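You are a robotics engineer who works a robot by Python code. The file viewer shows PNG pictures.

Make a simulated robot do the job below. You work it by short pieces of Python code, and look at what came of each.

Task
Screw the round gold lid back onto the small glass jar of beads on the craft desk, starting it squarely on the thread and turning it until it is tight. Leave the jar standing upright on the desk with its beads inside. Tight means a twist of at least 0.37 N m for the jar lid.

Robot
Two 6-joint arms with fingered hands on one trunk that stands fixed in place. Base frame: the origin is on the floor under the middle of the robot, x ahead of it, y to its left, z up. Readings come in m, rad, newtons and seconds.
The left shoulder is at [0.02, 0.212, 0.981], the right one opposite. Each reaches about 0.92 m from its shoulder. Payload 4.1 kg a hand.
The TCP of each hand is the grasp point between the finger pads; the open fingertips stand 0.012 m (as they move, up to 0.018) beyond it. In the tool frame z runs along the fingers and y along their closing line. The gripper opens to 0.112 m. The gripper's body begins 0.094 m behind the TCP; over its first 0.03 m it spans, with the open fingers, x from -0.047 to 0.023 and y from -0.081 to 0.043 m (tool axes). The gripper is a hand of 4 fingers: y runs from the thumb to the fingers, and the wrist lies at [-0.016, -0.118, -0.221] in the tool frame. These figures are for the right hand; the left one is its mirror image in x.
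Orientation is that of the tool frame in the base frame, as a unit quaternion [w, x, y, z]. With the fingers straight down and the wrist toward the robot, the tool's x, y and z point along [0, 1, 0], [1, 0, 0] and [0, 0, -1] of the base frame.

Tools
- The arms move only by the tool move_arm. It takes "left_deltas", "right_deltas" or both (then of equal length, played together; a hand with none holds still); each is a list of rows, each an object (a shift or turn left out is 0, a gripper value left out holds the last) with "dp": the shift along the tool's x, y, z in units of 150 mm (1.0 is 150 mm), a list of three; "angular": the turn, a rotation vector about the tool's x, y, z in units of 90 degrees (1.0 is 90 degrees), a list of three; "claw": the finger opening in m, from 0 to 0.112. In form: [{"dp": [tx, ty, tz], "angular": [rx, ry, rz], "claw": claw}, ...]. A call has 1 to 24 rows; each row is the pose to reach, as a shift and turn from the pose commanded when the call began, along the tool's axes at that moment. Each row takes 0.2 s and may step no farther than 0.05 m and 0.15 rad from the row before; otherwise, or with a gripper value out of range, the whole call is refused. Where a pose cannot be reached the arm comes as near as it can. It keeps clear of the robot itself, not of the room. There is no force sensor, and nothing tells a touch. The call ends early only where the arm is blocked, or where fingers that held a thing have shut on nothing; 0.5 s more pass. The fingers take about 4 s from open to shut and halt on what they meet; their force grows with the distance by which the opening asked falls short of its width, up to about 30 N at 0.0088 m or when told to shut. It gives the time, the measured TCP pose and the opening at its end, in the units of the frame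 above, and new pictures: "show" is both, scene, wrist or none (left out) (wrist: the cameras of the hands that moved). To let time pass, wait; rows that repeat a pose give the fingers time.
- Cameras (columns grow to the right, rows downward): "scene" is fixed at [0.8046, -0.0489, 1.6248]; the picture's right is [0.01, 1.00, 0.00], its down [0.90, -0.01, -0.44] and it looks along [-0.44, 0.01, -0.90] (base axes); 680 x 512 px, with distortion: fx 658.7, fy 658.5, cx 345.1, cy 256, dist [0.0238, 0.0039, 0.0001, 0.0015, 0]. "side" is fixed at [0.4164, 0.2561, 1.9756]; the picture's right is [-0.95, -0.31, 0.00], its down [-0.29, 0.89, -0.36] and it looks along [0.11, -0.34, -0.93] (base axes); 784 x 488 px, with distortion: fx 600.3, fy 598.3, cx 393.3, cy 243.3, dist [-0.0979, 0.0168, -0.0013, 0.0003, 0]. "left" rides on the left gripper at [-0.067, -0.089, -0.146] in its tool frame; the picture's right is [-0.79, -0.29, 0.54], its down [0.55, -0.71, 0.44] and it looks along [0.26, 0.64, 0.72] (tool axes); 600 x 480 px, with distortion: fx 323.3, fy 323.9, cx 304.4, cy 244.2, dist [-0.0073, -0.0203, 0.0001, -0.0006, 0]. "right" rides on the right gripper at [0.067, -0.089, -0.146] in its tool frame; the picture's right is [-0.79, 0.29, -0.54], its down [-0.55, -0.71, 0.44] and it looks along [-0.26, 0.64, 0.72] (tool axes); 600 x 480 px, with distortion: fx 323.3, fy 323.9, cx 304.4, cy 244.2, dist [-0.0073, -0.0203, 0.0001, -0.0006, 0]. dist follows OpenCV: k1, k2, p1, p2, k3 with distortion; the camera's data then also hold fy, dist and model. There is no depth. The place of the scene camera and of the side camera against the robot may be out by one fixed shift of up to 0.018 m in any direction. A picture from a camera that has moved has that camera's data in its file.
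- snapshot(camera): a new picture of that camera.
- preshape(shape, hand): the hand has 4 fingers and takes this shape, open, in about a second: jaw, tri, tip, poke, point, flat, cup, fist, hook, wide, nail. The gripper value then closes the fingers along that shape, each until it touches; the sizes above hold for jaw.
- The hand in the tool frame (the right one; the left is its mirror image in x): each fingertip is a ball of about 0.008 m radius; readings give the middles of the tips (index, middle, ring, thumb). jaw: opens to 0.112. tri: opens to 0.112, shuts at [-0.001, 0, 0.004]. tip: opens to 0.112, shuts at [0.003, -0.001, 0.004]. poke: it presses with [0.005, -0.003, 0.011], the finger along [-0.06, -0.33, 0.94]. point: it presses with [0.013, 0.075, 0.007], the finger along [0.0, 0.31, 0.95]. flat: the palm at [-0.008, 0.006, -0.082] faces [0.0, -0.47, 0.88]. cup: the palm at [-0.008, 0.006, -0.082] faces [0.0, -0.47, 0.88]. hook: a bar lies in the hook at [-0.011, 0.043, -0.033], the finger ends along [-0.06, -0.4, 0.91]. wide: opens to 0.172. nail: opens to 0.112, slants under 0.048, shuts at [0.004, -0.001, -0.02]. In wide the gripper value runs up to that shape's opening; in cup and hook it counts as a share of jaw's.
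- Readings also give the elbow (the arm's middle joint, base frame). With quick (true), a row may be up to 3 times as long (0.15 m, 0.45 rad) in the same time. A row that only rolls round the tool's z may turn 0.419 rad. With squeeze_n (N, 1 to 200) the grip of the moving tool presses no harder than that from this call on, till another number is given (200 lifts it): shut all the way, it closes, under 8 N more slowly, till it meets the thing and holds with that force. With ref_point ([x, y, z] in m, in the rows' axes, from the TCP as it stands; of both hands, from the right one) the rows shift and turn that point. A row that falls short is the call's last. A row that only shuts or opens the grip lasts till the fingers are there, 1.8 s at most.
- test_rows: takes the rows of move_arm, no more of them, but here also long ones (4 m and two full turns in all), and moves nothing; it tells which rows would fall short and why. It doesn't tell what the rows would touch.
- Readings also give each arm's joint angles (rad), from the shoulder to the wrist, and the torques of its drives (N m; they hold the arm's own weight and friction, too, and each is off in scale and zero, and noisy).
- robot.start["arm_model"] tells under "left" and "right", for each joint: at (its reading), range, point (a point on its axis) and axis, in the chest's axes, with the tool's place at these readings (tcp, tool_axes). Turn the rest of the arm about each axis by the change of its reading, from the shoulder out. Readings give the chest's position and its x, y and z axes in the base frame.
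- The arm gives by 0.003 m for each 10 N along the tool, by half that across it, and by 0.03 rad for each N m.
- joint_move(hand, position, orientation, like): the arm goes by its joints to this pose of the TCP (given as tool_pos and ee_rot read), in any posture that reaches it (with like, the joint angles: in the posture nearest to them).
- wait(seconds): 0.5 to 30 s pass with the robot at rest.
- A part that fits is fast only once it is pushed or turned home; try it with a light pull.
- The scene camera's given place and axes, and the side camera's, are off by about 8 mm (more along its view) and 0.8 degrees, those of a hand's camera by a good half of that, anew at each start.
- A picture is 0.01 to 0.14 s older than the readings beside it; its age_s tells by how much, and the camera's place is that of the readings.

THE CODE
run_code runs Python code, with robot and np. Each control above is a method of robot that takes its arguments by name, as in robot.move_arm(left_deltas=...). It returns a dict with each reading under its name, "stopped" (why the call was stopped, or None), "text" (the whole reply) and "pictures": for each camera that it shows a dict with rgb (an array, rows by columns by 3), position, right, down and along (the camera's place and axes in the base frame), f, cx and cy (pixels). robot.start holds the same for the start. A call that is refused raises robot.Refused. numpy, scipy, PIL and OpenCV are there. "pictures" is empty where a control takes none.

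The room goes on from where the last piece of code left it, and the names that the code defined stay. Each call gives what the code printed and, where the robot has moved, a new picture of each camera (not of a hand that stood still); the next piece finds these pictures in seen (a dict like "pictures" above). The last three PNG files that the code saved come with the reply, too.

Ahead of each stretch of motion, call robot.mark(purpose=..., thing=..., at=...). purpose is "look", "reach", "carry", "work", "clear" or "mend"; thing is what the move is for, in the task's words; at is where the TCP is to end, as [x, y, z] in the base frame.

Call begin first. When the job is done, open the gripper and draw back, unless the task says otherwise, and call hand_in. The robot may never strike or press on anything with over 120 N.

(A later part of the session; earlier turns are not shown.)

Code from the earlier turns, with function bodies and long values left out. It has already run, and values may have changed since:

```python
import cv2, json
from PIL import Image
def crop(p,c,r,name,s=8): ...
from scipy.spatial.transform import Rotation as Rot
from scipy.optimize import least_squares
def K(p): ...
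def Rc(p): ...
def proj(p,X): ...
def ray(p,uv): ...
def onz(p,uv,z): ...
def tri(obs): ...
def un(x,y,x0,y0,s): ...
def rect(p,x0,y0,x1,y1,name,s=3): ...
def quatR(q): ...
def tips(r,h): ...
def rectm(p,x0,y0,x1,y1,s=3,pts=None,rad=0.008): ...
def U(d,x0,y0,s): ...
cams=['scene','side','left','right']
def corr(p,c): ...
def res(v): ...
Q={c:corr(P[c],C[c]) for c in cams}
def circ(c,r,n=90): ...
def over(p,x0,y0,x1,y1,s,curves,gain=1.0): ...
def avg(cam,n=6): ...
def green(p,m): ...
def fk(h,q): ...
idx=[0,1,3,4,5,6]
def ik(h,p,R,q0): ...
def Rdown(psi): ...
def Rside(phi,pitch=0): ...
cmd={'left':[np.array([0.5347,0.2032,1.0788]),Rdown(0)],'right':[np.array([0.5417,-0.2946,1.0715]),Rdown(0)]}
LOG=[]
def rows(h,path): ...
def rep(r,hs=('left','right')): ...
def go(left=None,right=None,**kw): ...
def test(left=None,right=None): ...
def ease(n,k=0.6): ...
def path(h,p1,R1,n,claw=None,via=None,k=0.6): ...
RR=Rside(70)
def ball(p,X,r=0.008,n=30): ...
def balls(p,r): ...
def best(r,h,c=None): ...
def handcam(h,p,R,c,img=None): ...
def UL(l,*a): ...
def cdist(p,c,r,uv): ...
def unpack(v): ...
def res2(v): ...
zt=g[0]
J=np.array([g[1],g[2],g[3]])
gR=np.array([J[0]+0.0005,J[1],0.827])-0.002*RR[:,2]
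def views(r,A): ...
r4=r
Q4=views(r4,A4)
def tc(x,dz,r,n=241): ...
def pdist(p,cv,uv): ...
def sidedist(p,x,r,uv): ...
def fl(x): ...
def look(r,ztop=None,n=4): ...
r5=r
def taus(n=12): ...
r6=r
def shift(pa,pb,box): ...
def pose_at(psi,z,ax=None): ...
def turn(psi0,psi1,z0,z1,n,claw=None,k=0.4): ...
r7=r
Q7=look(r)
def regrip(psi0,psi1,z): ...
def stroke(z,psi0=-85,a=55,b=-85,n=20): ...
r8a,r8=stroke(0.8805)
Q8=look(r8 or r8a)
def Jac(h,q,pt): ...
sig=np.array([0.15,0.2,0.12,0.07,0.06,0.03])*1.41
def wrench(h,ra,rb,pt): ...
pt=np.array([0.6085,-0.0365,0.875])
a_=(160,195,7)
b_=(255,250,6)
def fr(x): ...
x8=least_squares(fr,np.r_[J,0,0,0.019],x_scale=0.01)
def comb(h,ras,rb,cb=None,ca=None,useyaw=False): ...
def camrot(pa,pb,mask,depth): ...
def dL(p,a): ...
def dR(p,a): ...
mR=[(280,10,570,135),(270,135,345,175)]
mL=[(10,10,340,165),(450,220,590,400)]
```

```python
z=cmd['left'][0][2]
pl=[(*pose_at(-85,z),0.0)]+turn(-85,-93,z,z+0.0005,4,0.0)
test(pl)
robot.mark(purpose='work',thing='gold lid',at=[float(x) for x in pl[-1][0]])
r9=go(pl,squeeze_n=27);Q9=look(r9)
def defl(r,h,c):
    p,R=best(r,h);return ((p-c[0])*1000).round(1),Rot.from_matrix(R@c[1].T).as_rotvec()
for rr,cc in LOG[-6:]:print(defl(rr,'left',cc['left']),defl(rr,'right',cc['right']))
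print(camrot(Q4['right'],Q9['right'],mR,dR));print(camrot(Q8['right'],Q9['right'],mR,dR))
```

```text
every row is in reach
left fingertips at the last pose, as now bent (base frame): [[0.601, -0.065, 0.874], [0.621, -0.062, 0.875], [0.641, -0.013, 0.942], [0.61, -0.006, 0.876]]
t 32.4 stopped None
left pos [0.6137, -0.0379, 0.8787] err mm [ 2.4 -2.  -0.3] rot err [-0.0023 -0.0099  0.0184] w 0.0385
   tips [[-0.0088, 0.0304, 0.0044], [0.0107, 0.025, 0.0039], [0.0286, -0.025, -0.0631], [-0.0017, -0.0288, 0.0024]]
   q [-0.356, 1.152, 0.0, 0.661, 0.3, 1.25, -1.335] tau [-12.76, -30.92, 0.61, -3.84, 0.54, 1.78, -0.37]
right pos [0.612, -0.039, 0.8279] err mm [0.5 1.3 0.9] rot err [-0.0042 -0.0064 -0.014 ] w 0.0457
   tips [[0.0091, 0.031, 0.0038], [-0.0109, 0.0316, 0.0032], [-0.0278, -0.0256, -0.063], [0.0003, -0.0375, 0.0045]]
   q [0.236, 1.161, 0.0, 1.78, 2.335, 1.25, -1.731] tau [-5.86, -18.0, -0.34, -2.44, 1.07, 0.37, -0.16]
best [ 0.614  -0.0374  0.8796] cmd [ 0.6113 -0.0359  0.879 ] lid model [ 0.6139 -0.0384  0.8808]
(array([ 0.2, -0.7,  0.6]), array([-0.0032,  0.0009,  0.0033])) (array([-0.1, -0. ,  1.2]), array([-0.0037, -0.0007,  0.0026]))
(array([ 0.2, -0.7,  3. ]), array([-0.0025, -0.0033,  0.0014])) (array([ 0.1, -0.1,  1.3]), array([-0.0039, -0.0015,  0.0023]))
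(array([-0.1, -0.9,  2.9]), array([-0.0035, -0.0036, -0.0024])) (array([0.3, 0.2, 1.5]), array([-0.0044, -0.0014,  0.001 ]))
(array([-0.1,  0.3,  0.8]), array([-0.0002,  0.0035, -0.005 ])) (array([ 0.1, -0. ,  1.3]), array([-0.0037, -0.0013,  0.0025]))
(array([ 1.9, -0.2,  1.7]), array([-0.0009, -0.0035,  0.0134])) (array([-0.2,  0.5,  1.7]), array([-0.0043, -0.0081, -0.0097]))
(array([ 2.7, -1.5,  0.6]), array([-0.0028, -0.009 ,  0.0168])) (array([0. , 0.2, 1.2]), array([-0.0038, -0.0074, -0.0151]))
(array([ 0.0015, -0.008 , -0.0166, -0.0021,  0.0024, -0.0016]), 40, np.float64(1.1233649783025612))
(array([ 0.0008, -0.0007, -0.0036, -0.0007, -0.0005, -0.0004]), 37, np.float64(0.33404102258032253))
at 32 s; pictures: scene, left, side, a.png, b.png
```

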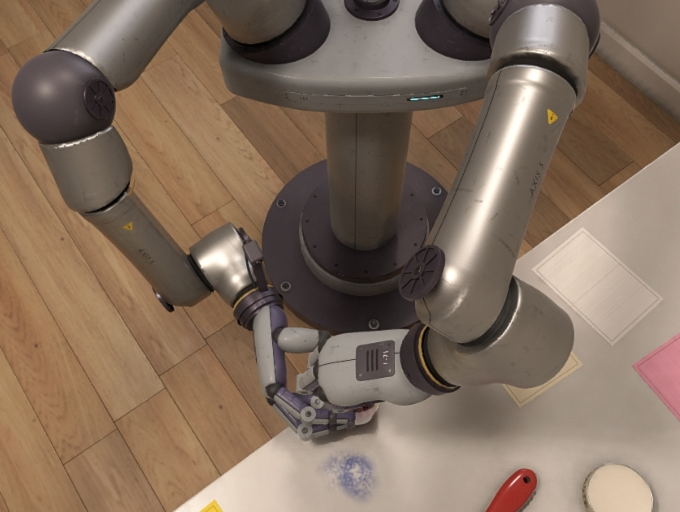

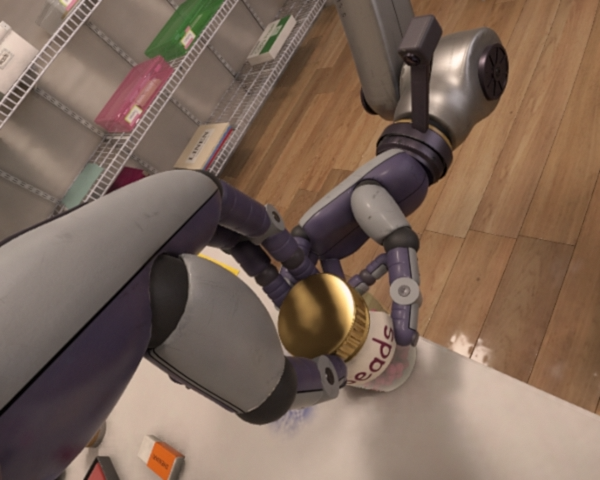

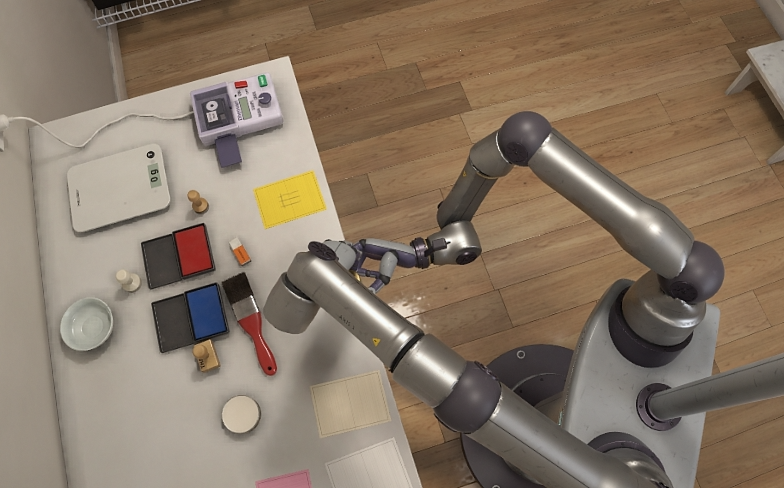

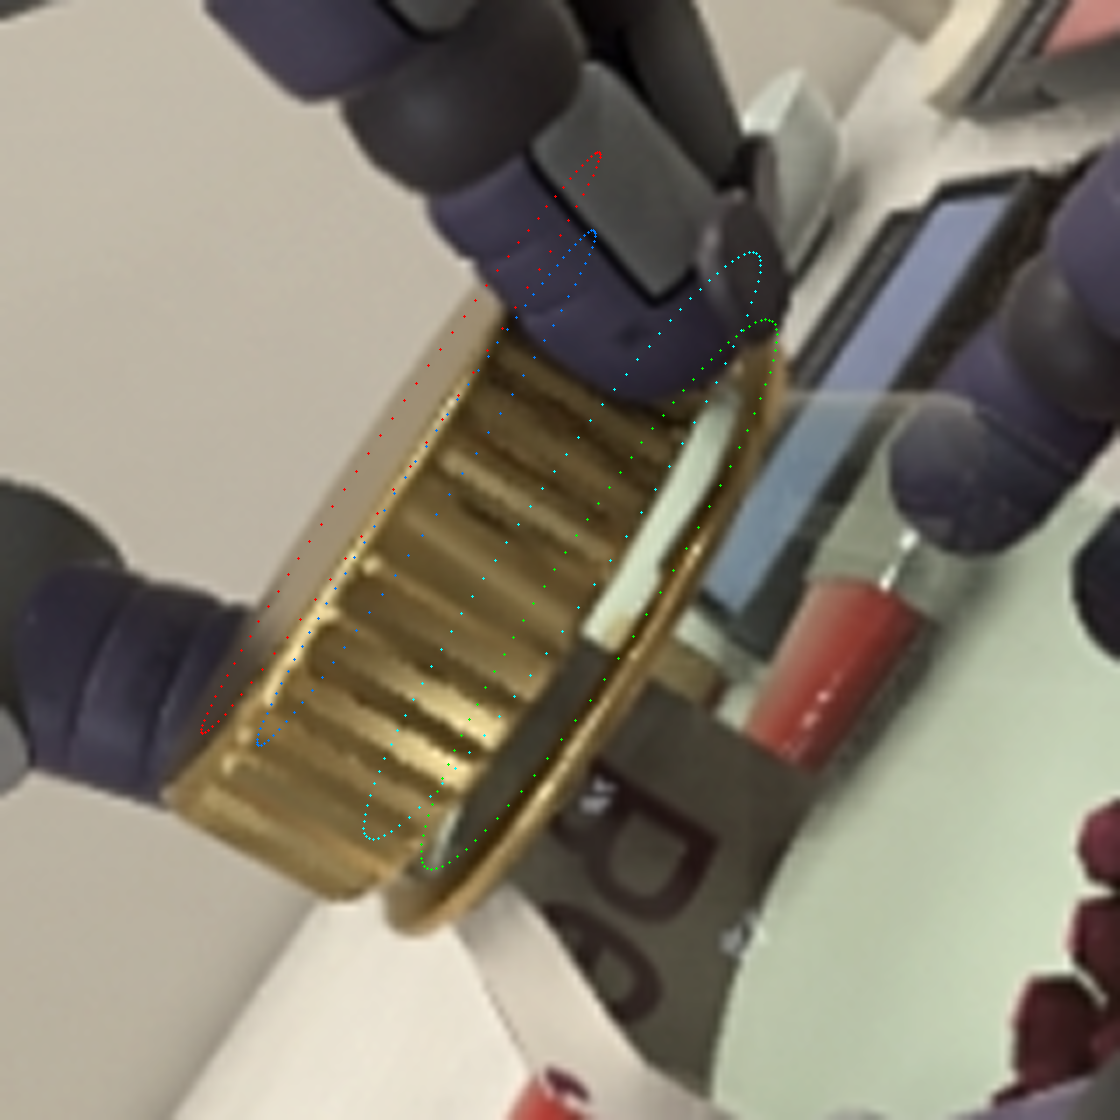

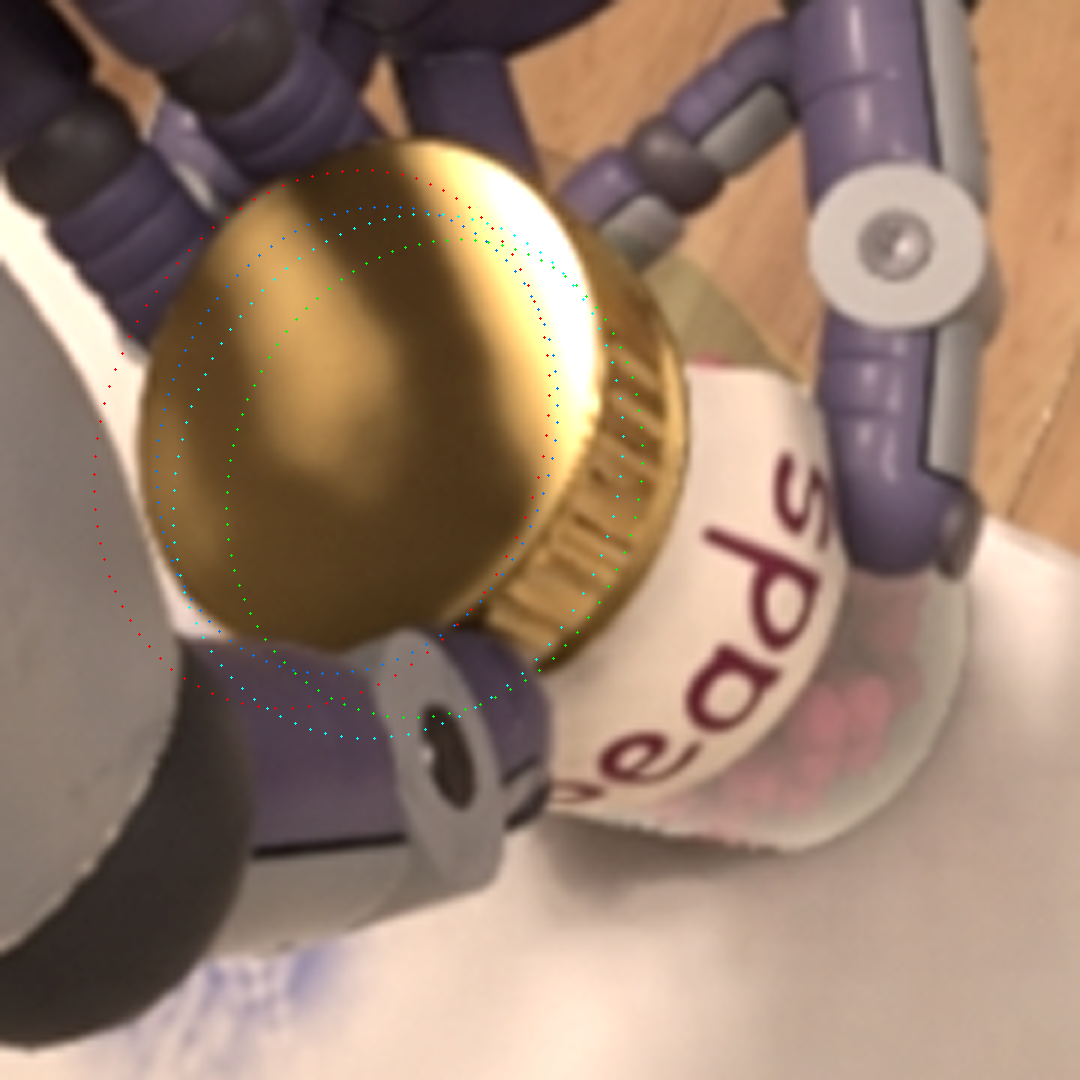

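```python
robot.mark(purpose='clear',thing='gold lid',at=[0.56,0.10,1.02])
r10=go([(cmd['left'][0],cmd['left'][1],0.074)]);Q10=look(r10,ztop=0.8812,n=6)
print(defl(r10,'left',cmd['left']),defl(r10,'right',cmd['right']))
comb('left',[r10],r9);comb('left',[r10],r9,useyaw=True);comb('right',[r10],r9,useyaw=True)
print(*wrench('left',[r10],r9,pt))
print(camrot(Q10['left'],Q9['left'],mL,dL));print(camrot(Q10['right'],Q9['right'],mR,dR))
```

```text
t 33.8 stopped None
left pos [0.6111, -0.036, 0.8794] err mm [-0.2 -0.1  0.4] rot err [-0.002   0.0001  0.0004] w 0.0751
   tips [[-0.0101, 0.0459, 0.0052], [0.0104, 0.0447, 0.0042], [0.0265, -0.0222, -0.0465], [0.0006, -0.0458, 0.0025]]
   q [-0.354, 1.157, 0.0, 0.651, 0.304, 1.272, -1.344] tau [-11.39, -32.22, 0.5, -5.48, 0.29, -0.35, -0.09]
right pos [0.6113, -0.0402, 0.8276] err mm [-0.2  0.1  0.6] rot err [-0.0023 -0.0016  0.0013] w 0.0451
   tips [[0.0086, 0.0316, 0.0049], [-0.0112, 0.0308, 0.0039], [-0.0278, -0.0256, -0.063], [0.0013, -0.0362, 0.0029]]
   q [0.237, 1.159, 0.0, 1.765, 2.311, 1.23, -1.707] tau [-6.61, -19.18, -0.33, -2.06, 0.31, 1.12, -0.24]
best [ 0.6112 -0.0361  0.8794] cmd [ 0.6113 -0.0359  0.879 ] lid model [ 0.6119 -0.0376  0.8812]
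(array([-0.1, -0.2,  0.4]), array([-0.0025,  0.0004,  0.0003])) (array([-0.2,  0.4,  0.5]), array([-0.0029, -0.0005,  0.0029]))
left w [-5.33  1.04  0.41  0.02  0.3  -0.84] sd [0.57 0.4  0.43 0.06 0.07 0.07] res [ 0.5 -0.9  1.4  0.5 -0.3 -0.1 -3.4  1.9 -0.6 -0.2  0.2  0. ] dr [-0.0003 -0.0094  0.0165]
left w [-5.46  0.95  0.21  0.03  0.22 -0.69] sd [0.57 0.4  0.42 0.06 0.06 0.05] res [ 0.8 -0.8  1.3  0.5 -1.1  1.5 -3.3  2.  -0.5 -0.3  1.4  2.1] dr [-0.0003 -0.0094  0.0165]
right w [ 4.39 -0.41 -2.82  0.05  0.22  0.55] sd [0.53 0.44 0.37 0.05 0.05 0.06] res [ 0.4 -1.1 -1.1 -1.8 -1.2  0.4 -1.5  0.1 -0.4 -0.3  0.1  0.8] dr [-0.0009 -0.0069 -0.018 ]
[-0.1659 -0.3317  1.1742  0.3872  1.4855 -1.5184] [2.5794 0.7077 0.4767 0.1925 0.6057 0.3402]
(array([ 0.0029, -0.0043,  0.0286, -0.0009, -0.0043,  0.0056]), 148, np.float64(0.4979140785337677))
(array([-0.0001, -0.0064, -0.0152, -0.0022,  0.0015, -0.0004]), 48, np.float64(1.2406717261916356))
at 34 s; pictures: scene, left, side, a.png, b.png
```

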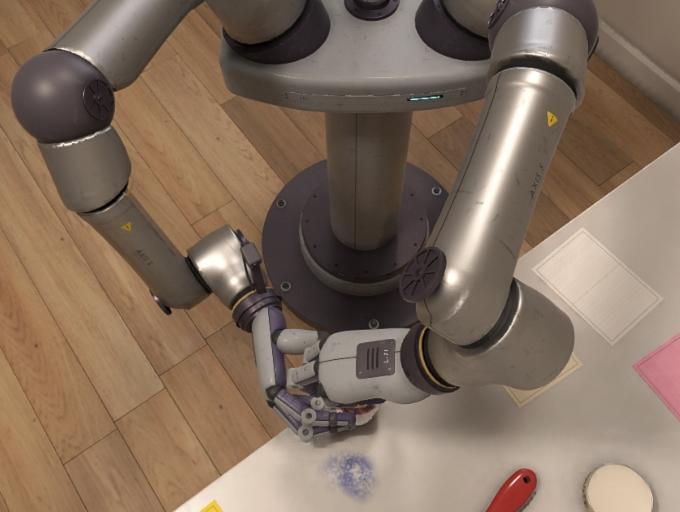

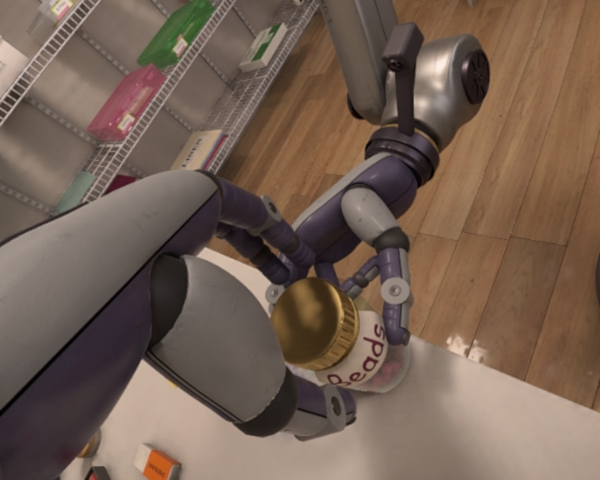

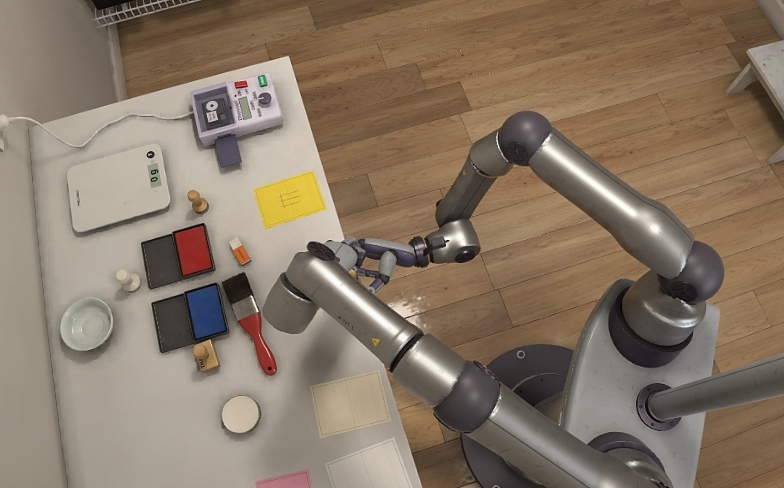

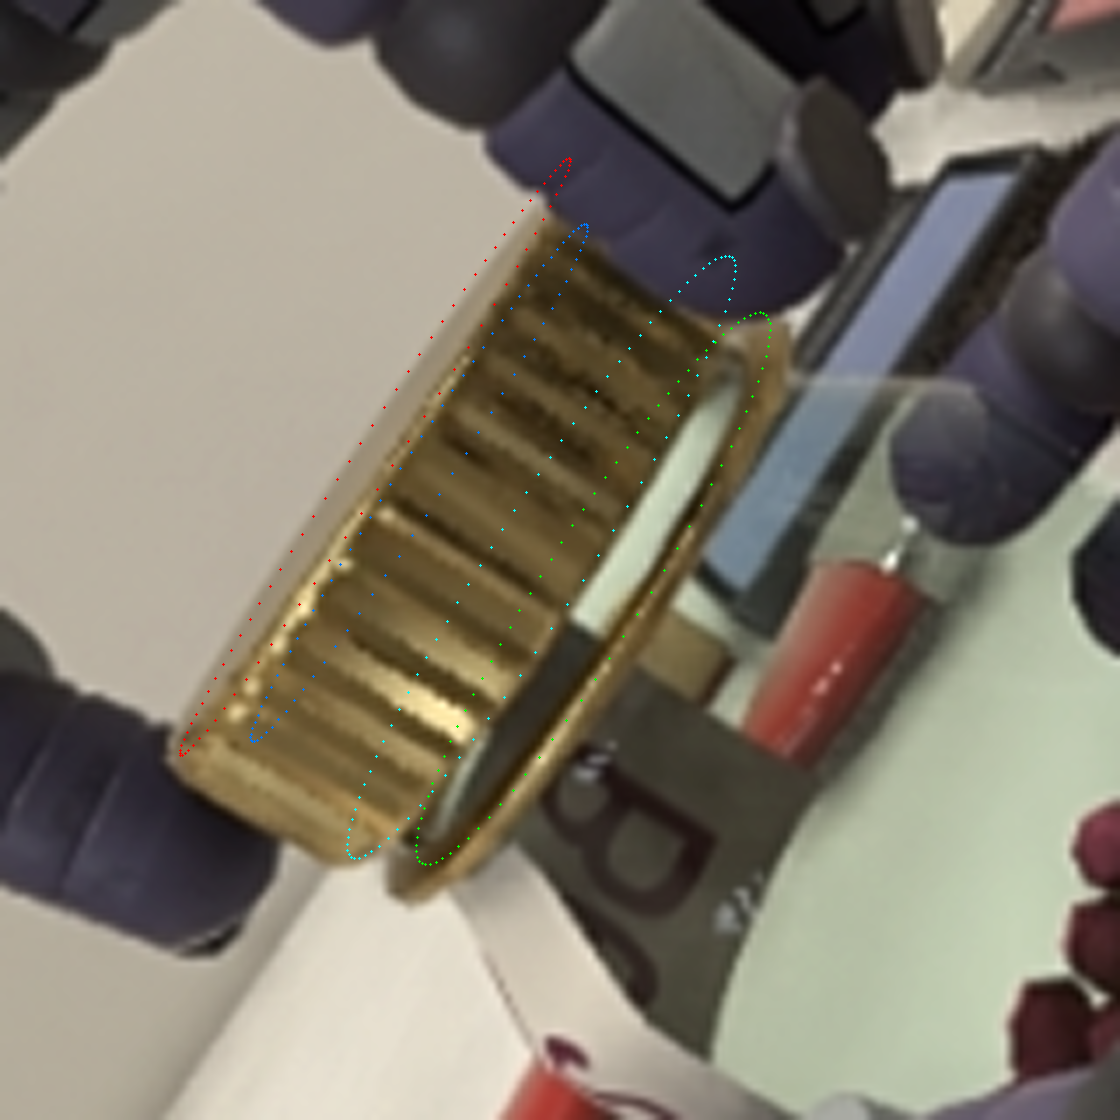

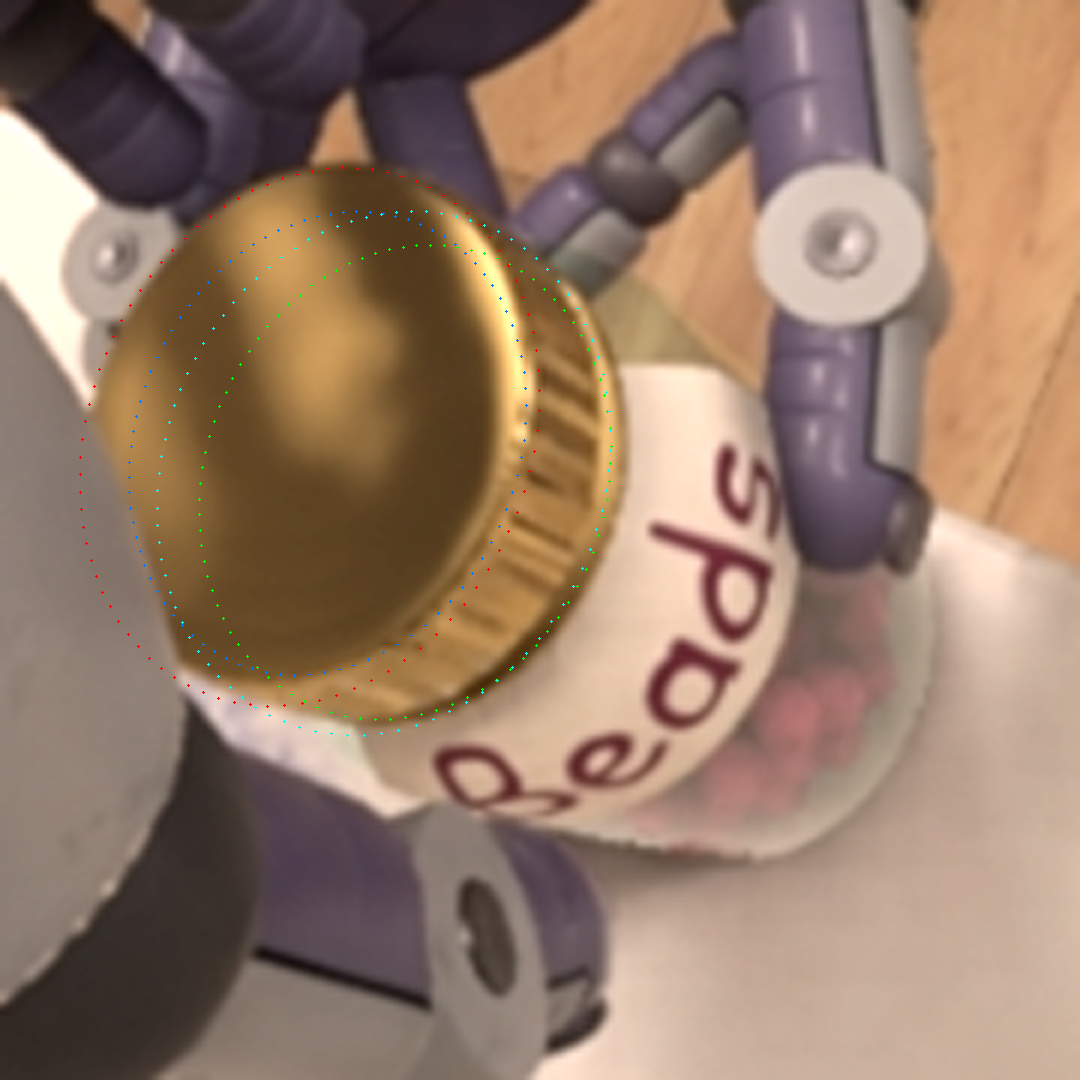

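```python
endR=gR-0.13*RR[:,2]+[0,0,0.05];pL0=cmd['left'][0].copy();endL=np.array([0.56,0.12,1.02])
robot.mark(purpose='clear',thing='jar of beads',at=[float(x) for x in endR])
pl=[(pL0,cmd['left'][1],None)]+path('left',endL,Rdown(-60),12,None,via=[pL0+[0,0,0.06],pL0+[-0.01,0.01,0.12]])
pr=[(gR,RR,0.084)]+path('right',endR,RR,12,None,via=[gR-0.09*RR[:,2]])
test(pl,pr)
r11=go(pl,pr)
A11={c:avg(c,4) for c in cams};Q11=views(r11,A11)
cs=[circ(J,0.0239),circ([J[0],J[1],0.8805],0.0255),circ([J[0],J[1],0.8665],0.026),circ([J[0],J[1],zt+0.003],0.03)]
Image.fromarray(over(Q11['right'],170,280,350,460,6,cs,1.15)).save('a.png')
Image.fromarray(np.hstack([over(Q['scene'],320,350,400,440,8,[]),over(Q11['scene'],320,350,400,440,8,cs)])).save('b.png')
Image.fromarray(np.hstack([over(Q['side'],315,255,380,325,8,[]),over(Q11['side'],315,255,380,325,8,[])])).save('c.png')
```

```text
every row is in reach
left fingertips at the last pose, as now bent (base frame): [[0.574, 0.076, 1.015], [0.592, 0.087, 1.016], [0.573, 0.153, 1.066], [0.537, 0.16, 1.017]]
right fingertips at the last pose, as now bent (base frame): [[0.599, -0.169, 0.886], [0.597, -0.17, 0.866], [0.522, -0.214, 0.85], [0.534, -0.148, 0.878]]
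t 37.9 stopped None
left pos [0.5605, 0.1221, 1.0193] err mm [ 0.5  2.1 -0.7] rot err [0.0019 0.0005 0.0022] w 0.0756
   tips [[-0.0101, 0.0459, 0.0052], [0.0104, 0.0447, 0.0042], [0.0279, -0.0208, -0.0448], [0.0006, -0.0458, 0.0025]]
   q [-0.265, 0.531, 0.0, 1.319, 0.159, 0.939, -0.906] tau [-7.74, -22.37, 0.43, -5.88, -0.09, -0.61, -0.15]
right pos [0.566, -0.1624, 0.877] err mm [-1.  0.  0.] rot err [-0.0023 -0.0016  0.0013] w 0.0847
   tips [[0.011, 0.0499, 0.0051], [-0.0111, 0.0496, 0.0035], [-0.0276, -0.0222, -0.0447], [0.0, -0.0505, 0.0031]]
   q [0.473, 0.909, 0.0, 1.897, 2.037, 1.216, -1.567] tau [-6.57, -18.15, -0.29, -1.96, 0.39, 1.66, -0.23]
at 38 s; pictures: scene, right, left, side, a.png, b.png, c.png
```

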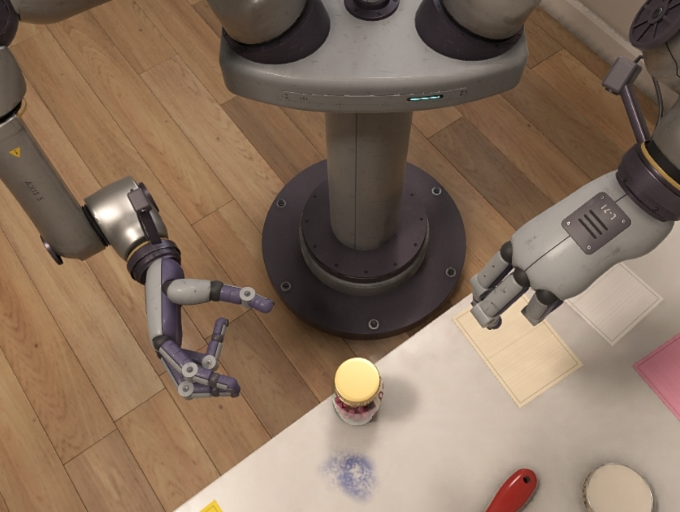

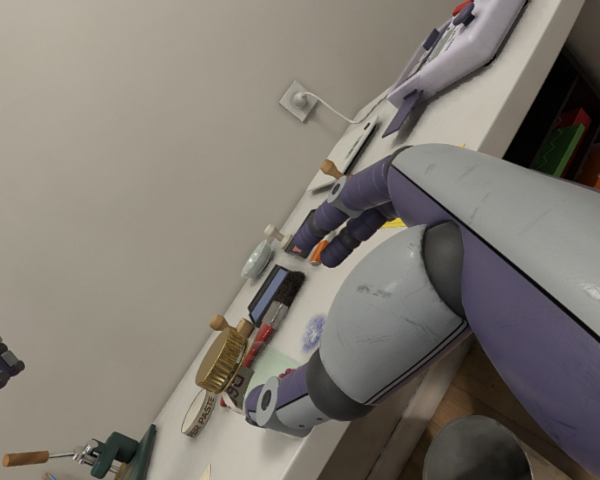

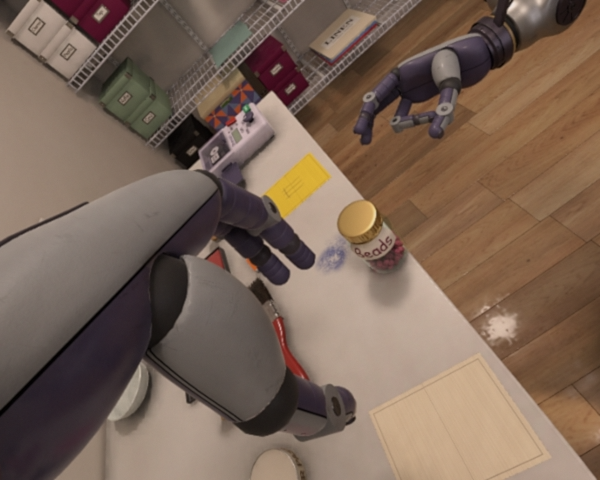

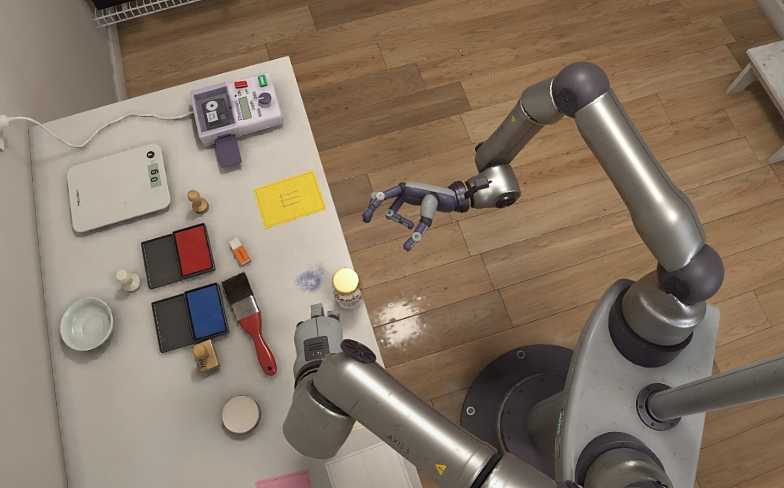

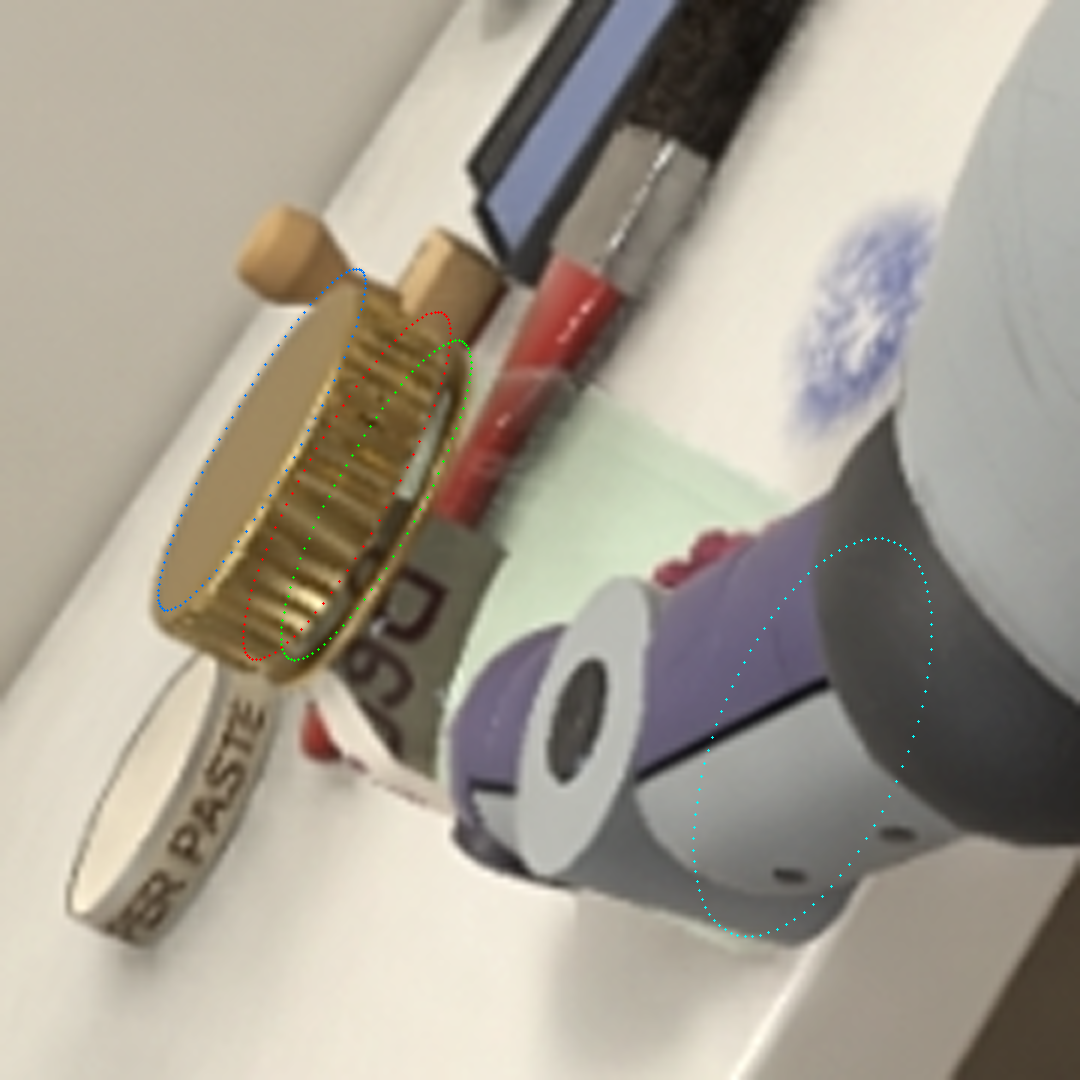

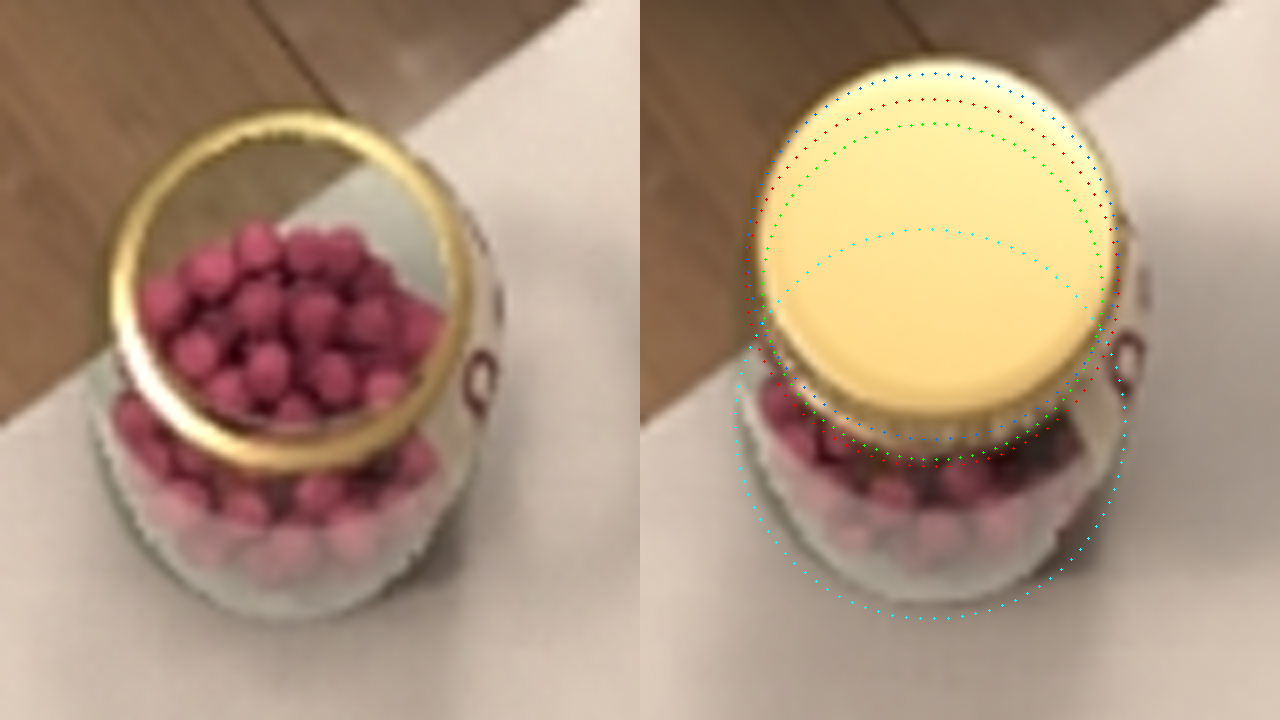

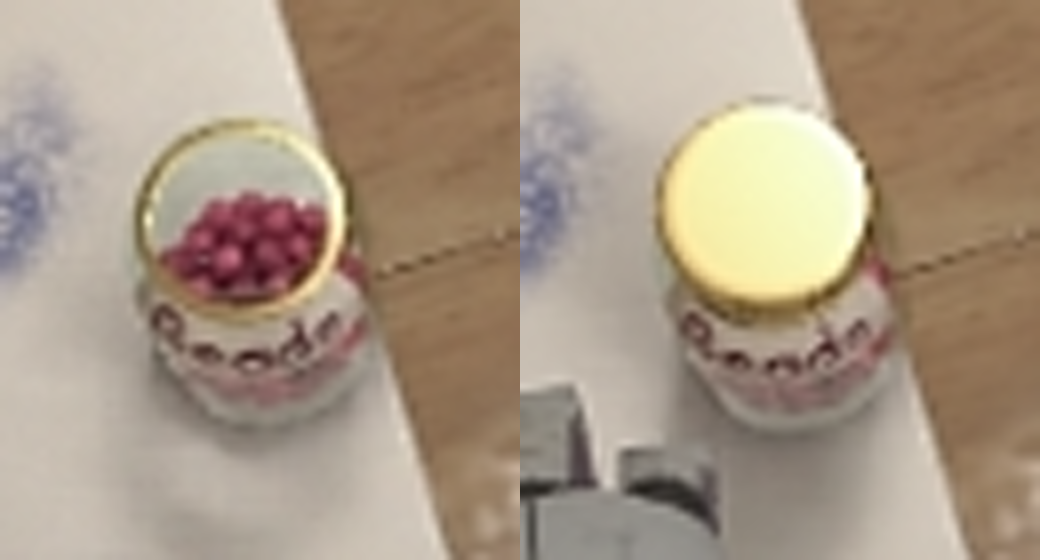

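Request:
hand_in()

```text
Handed in.
```

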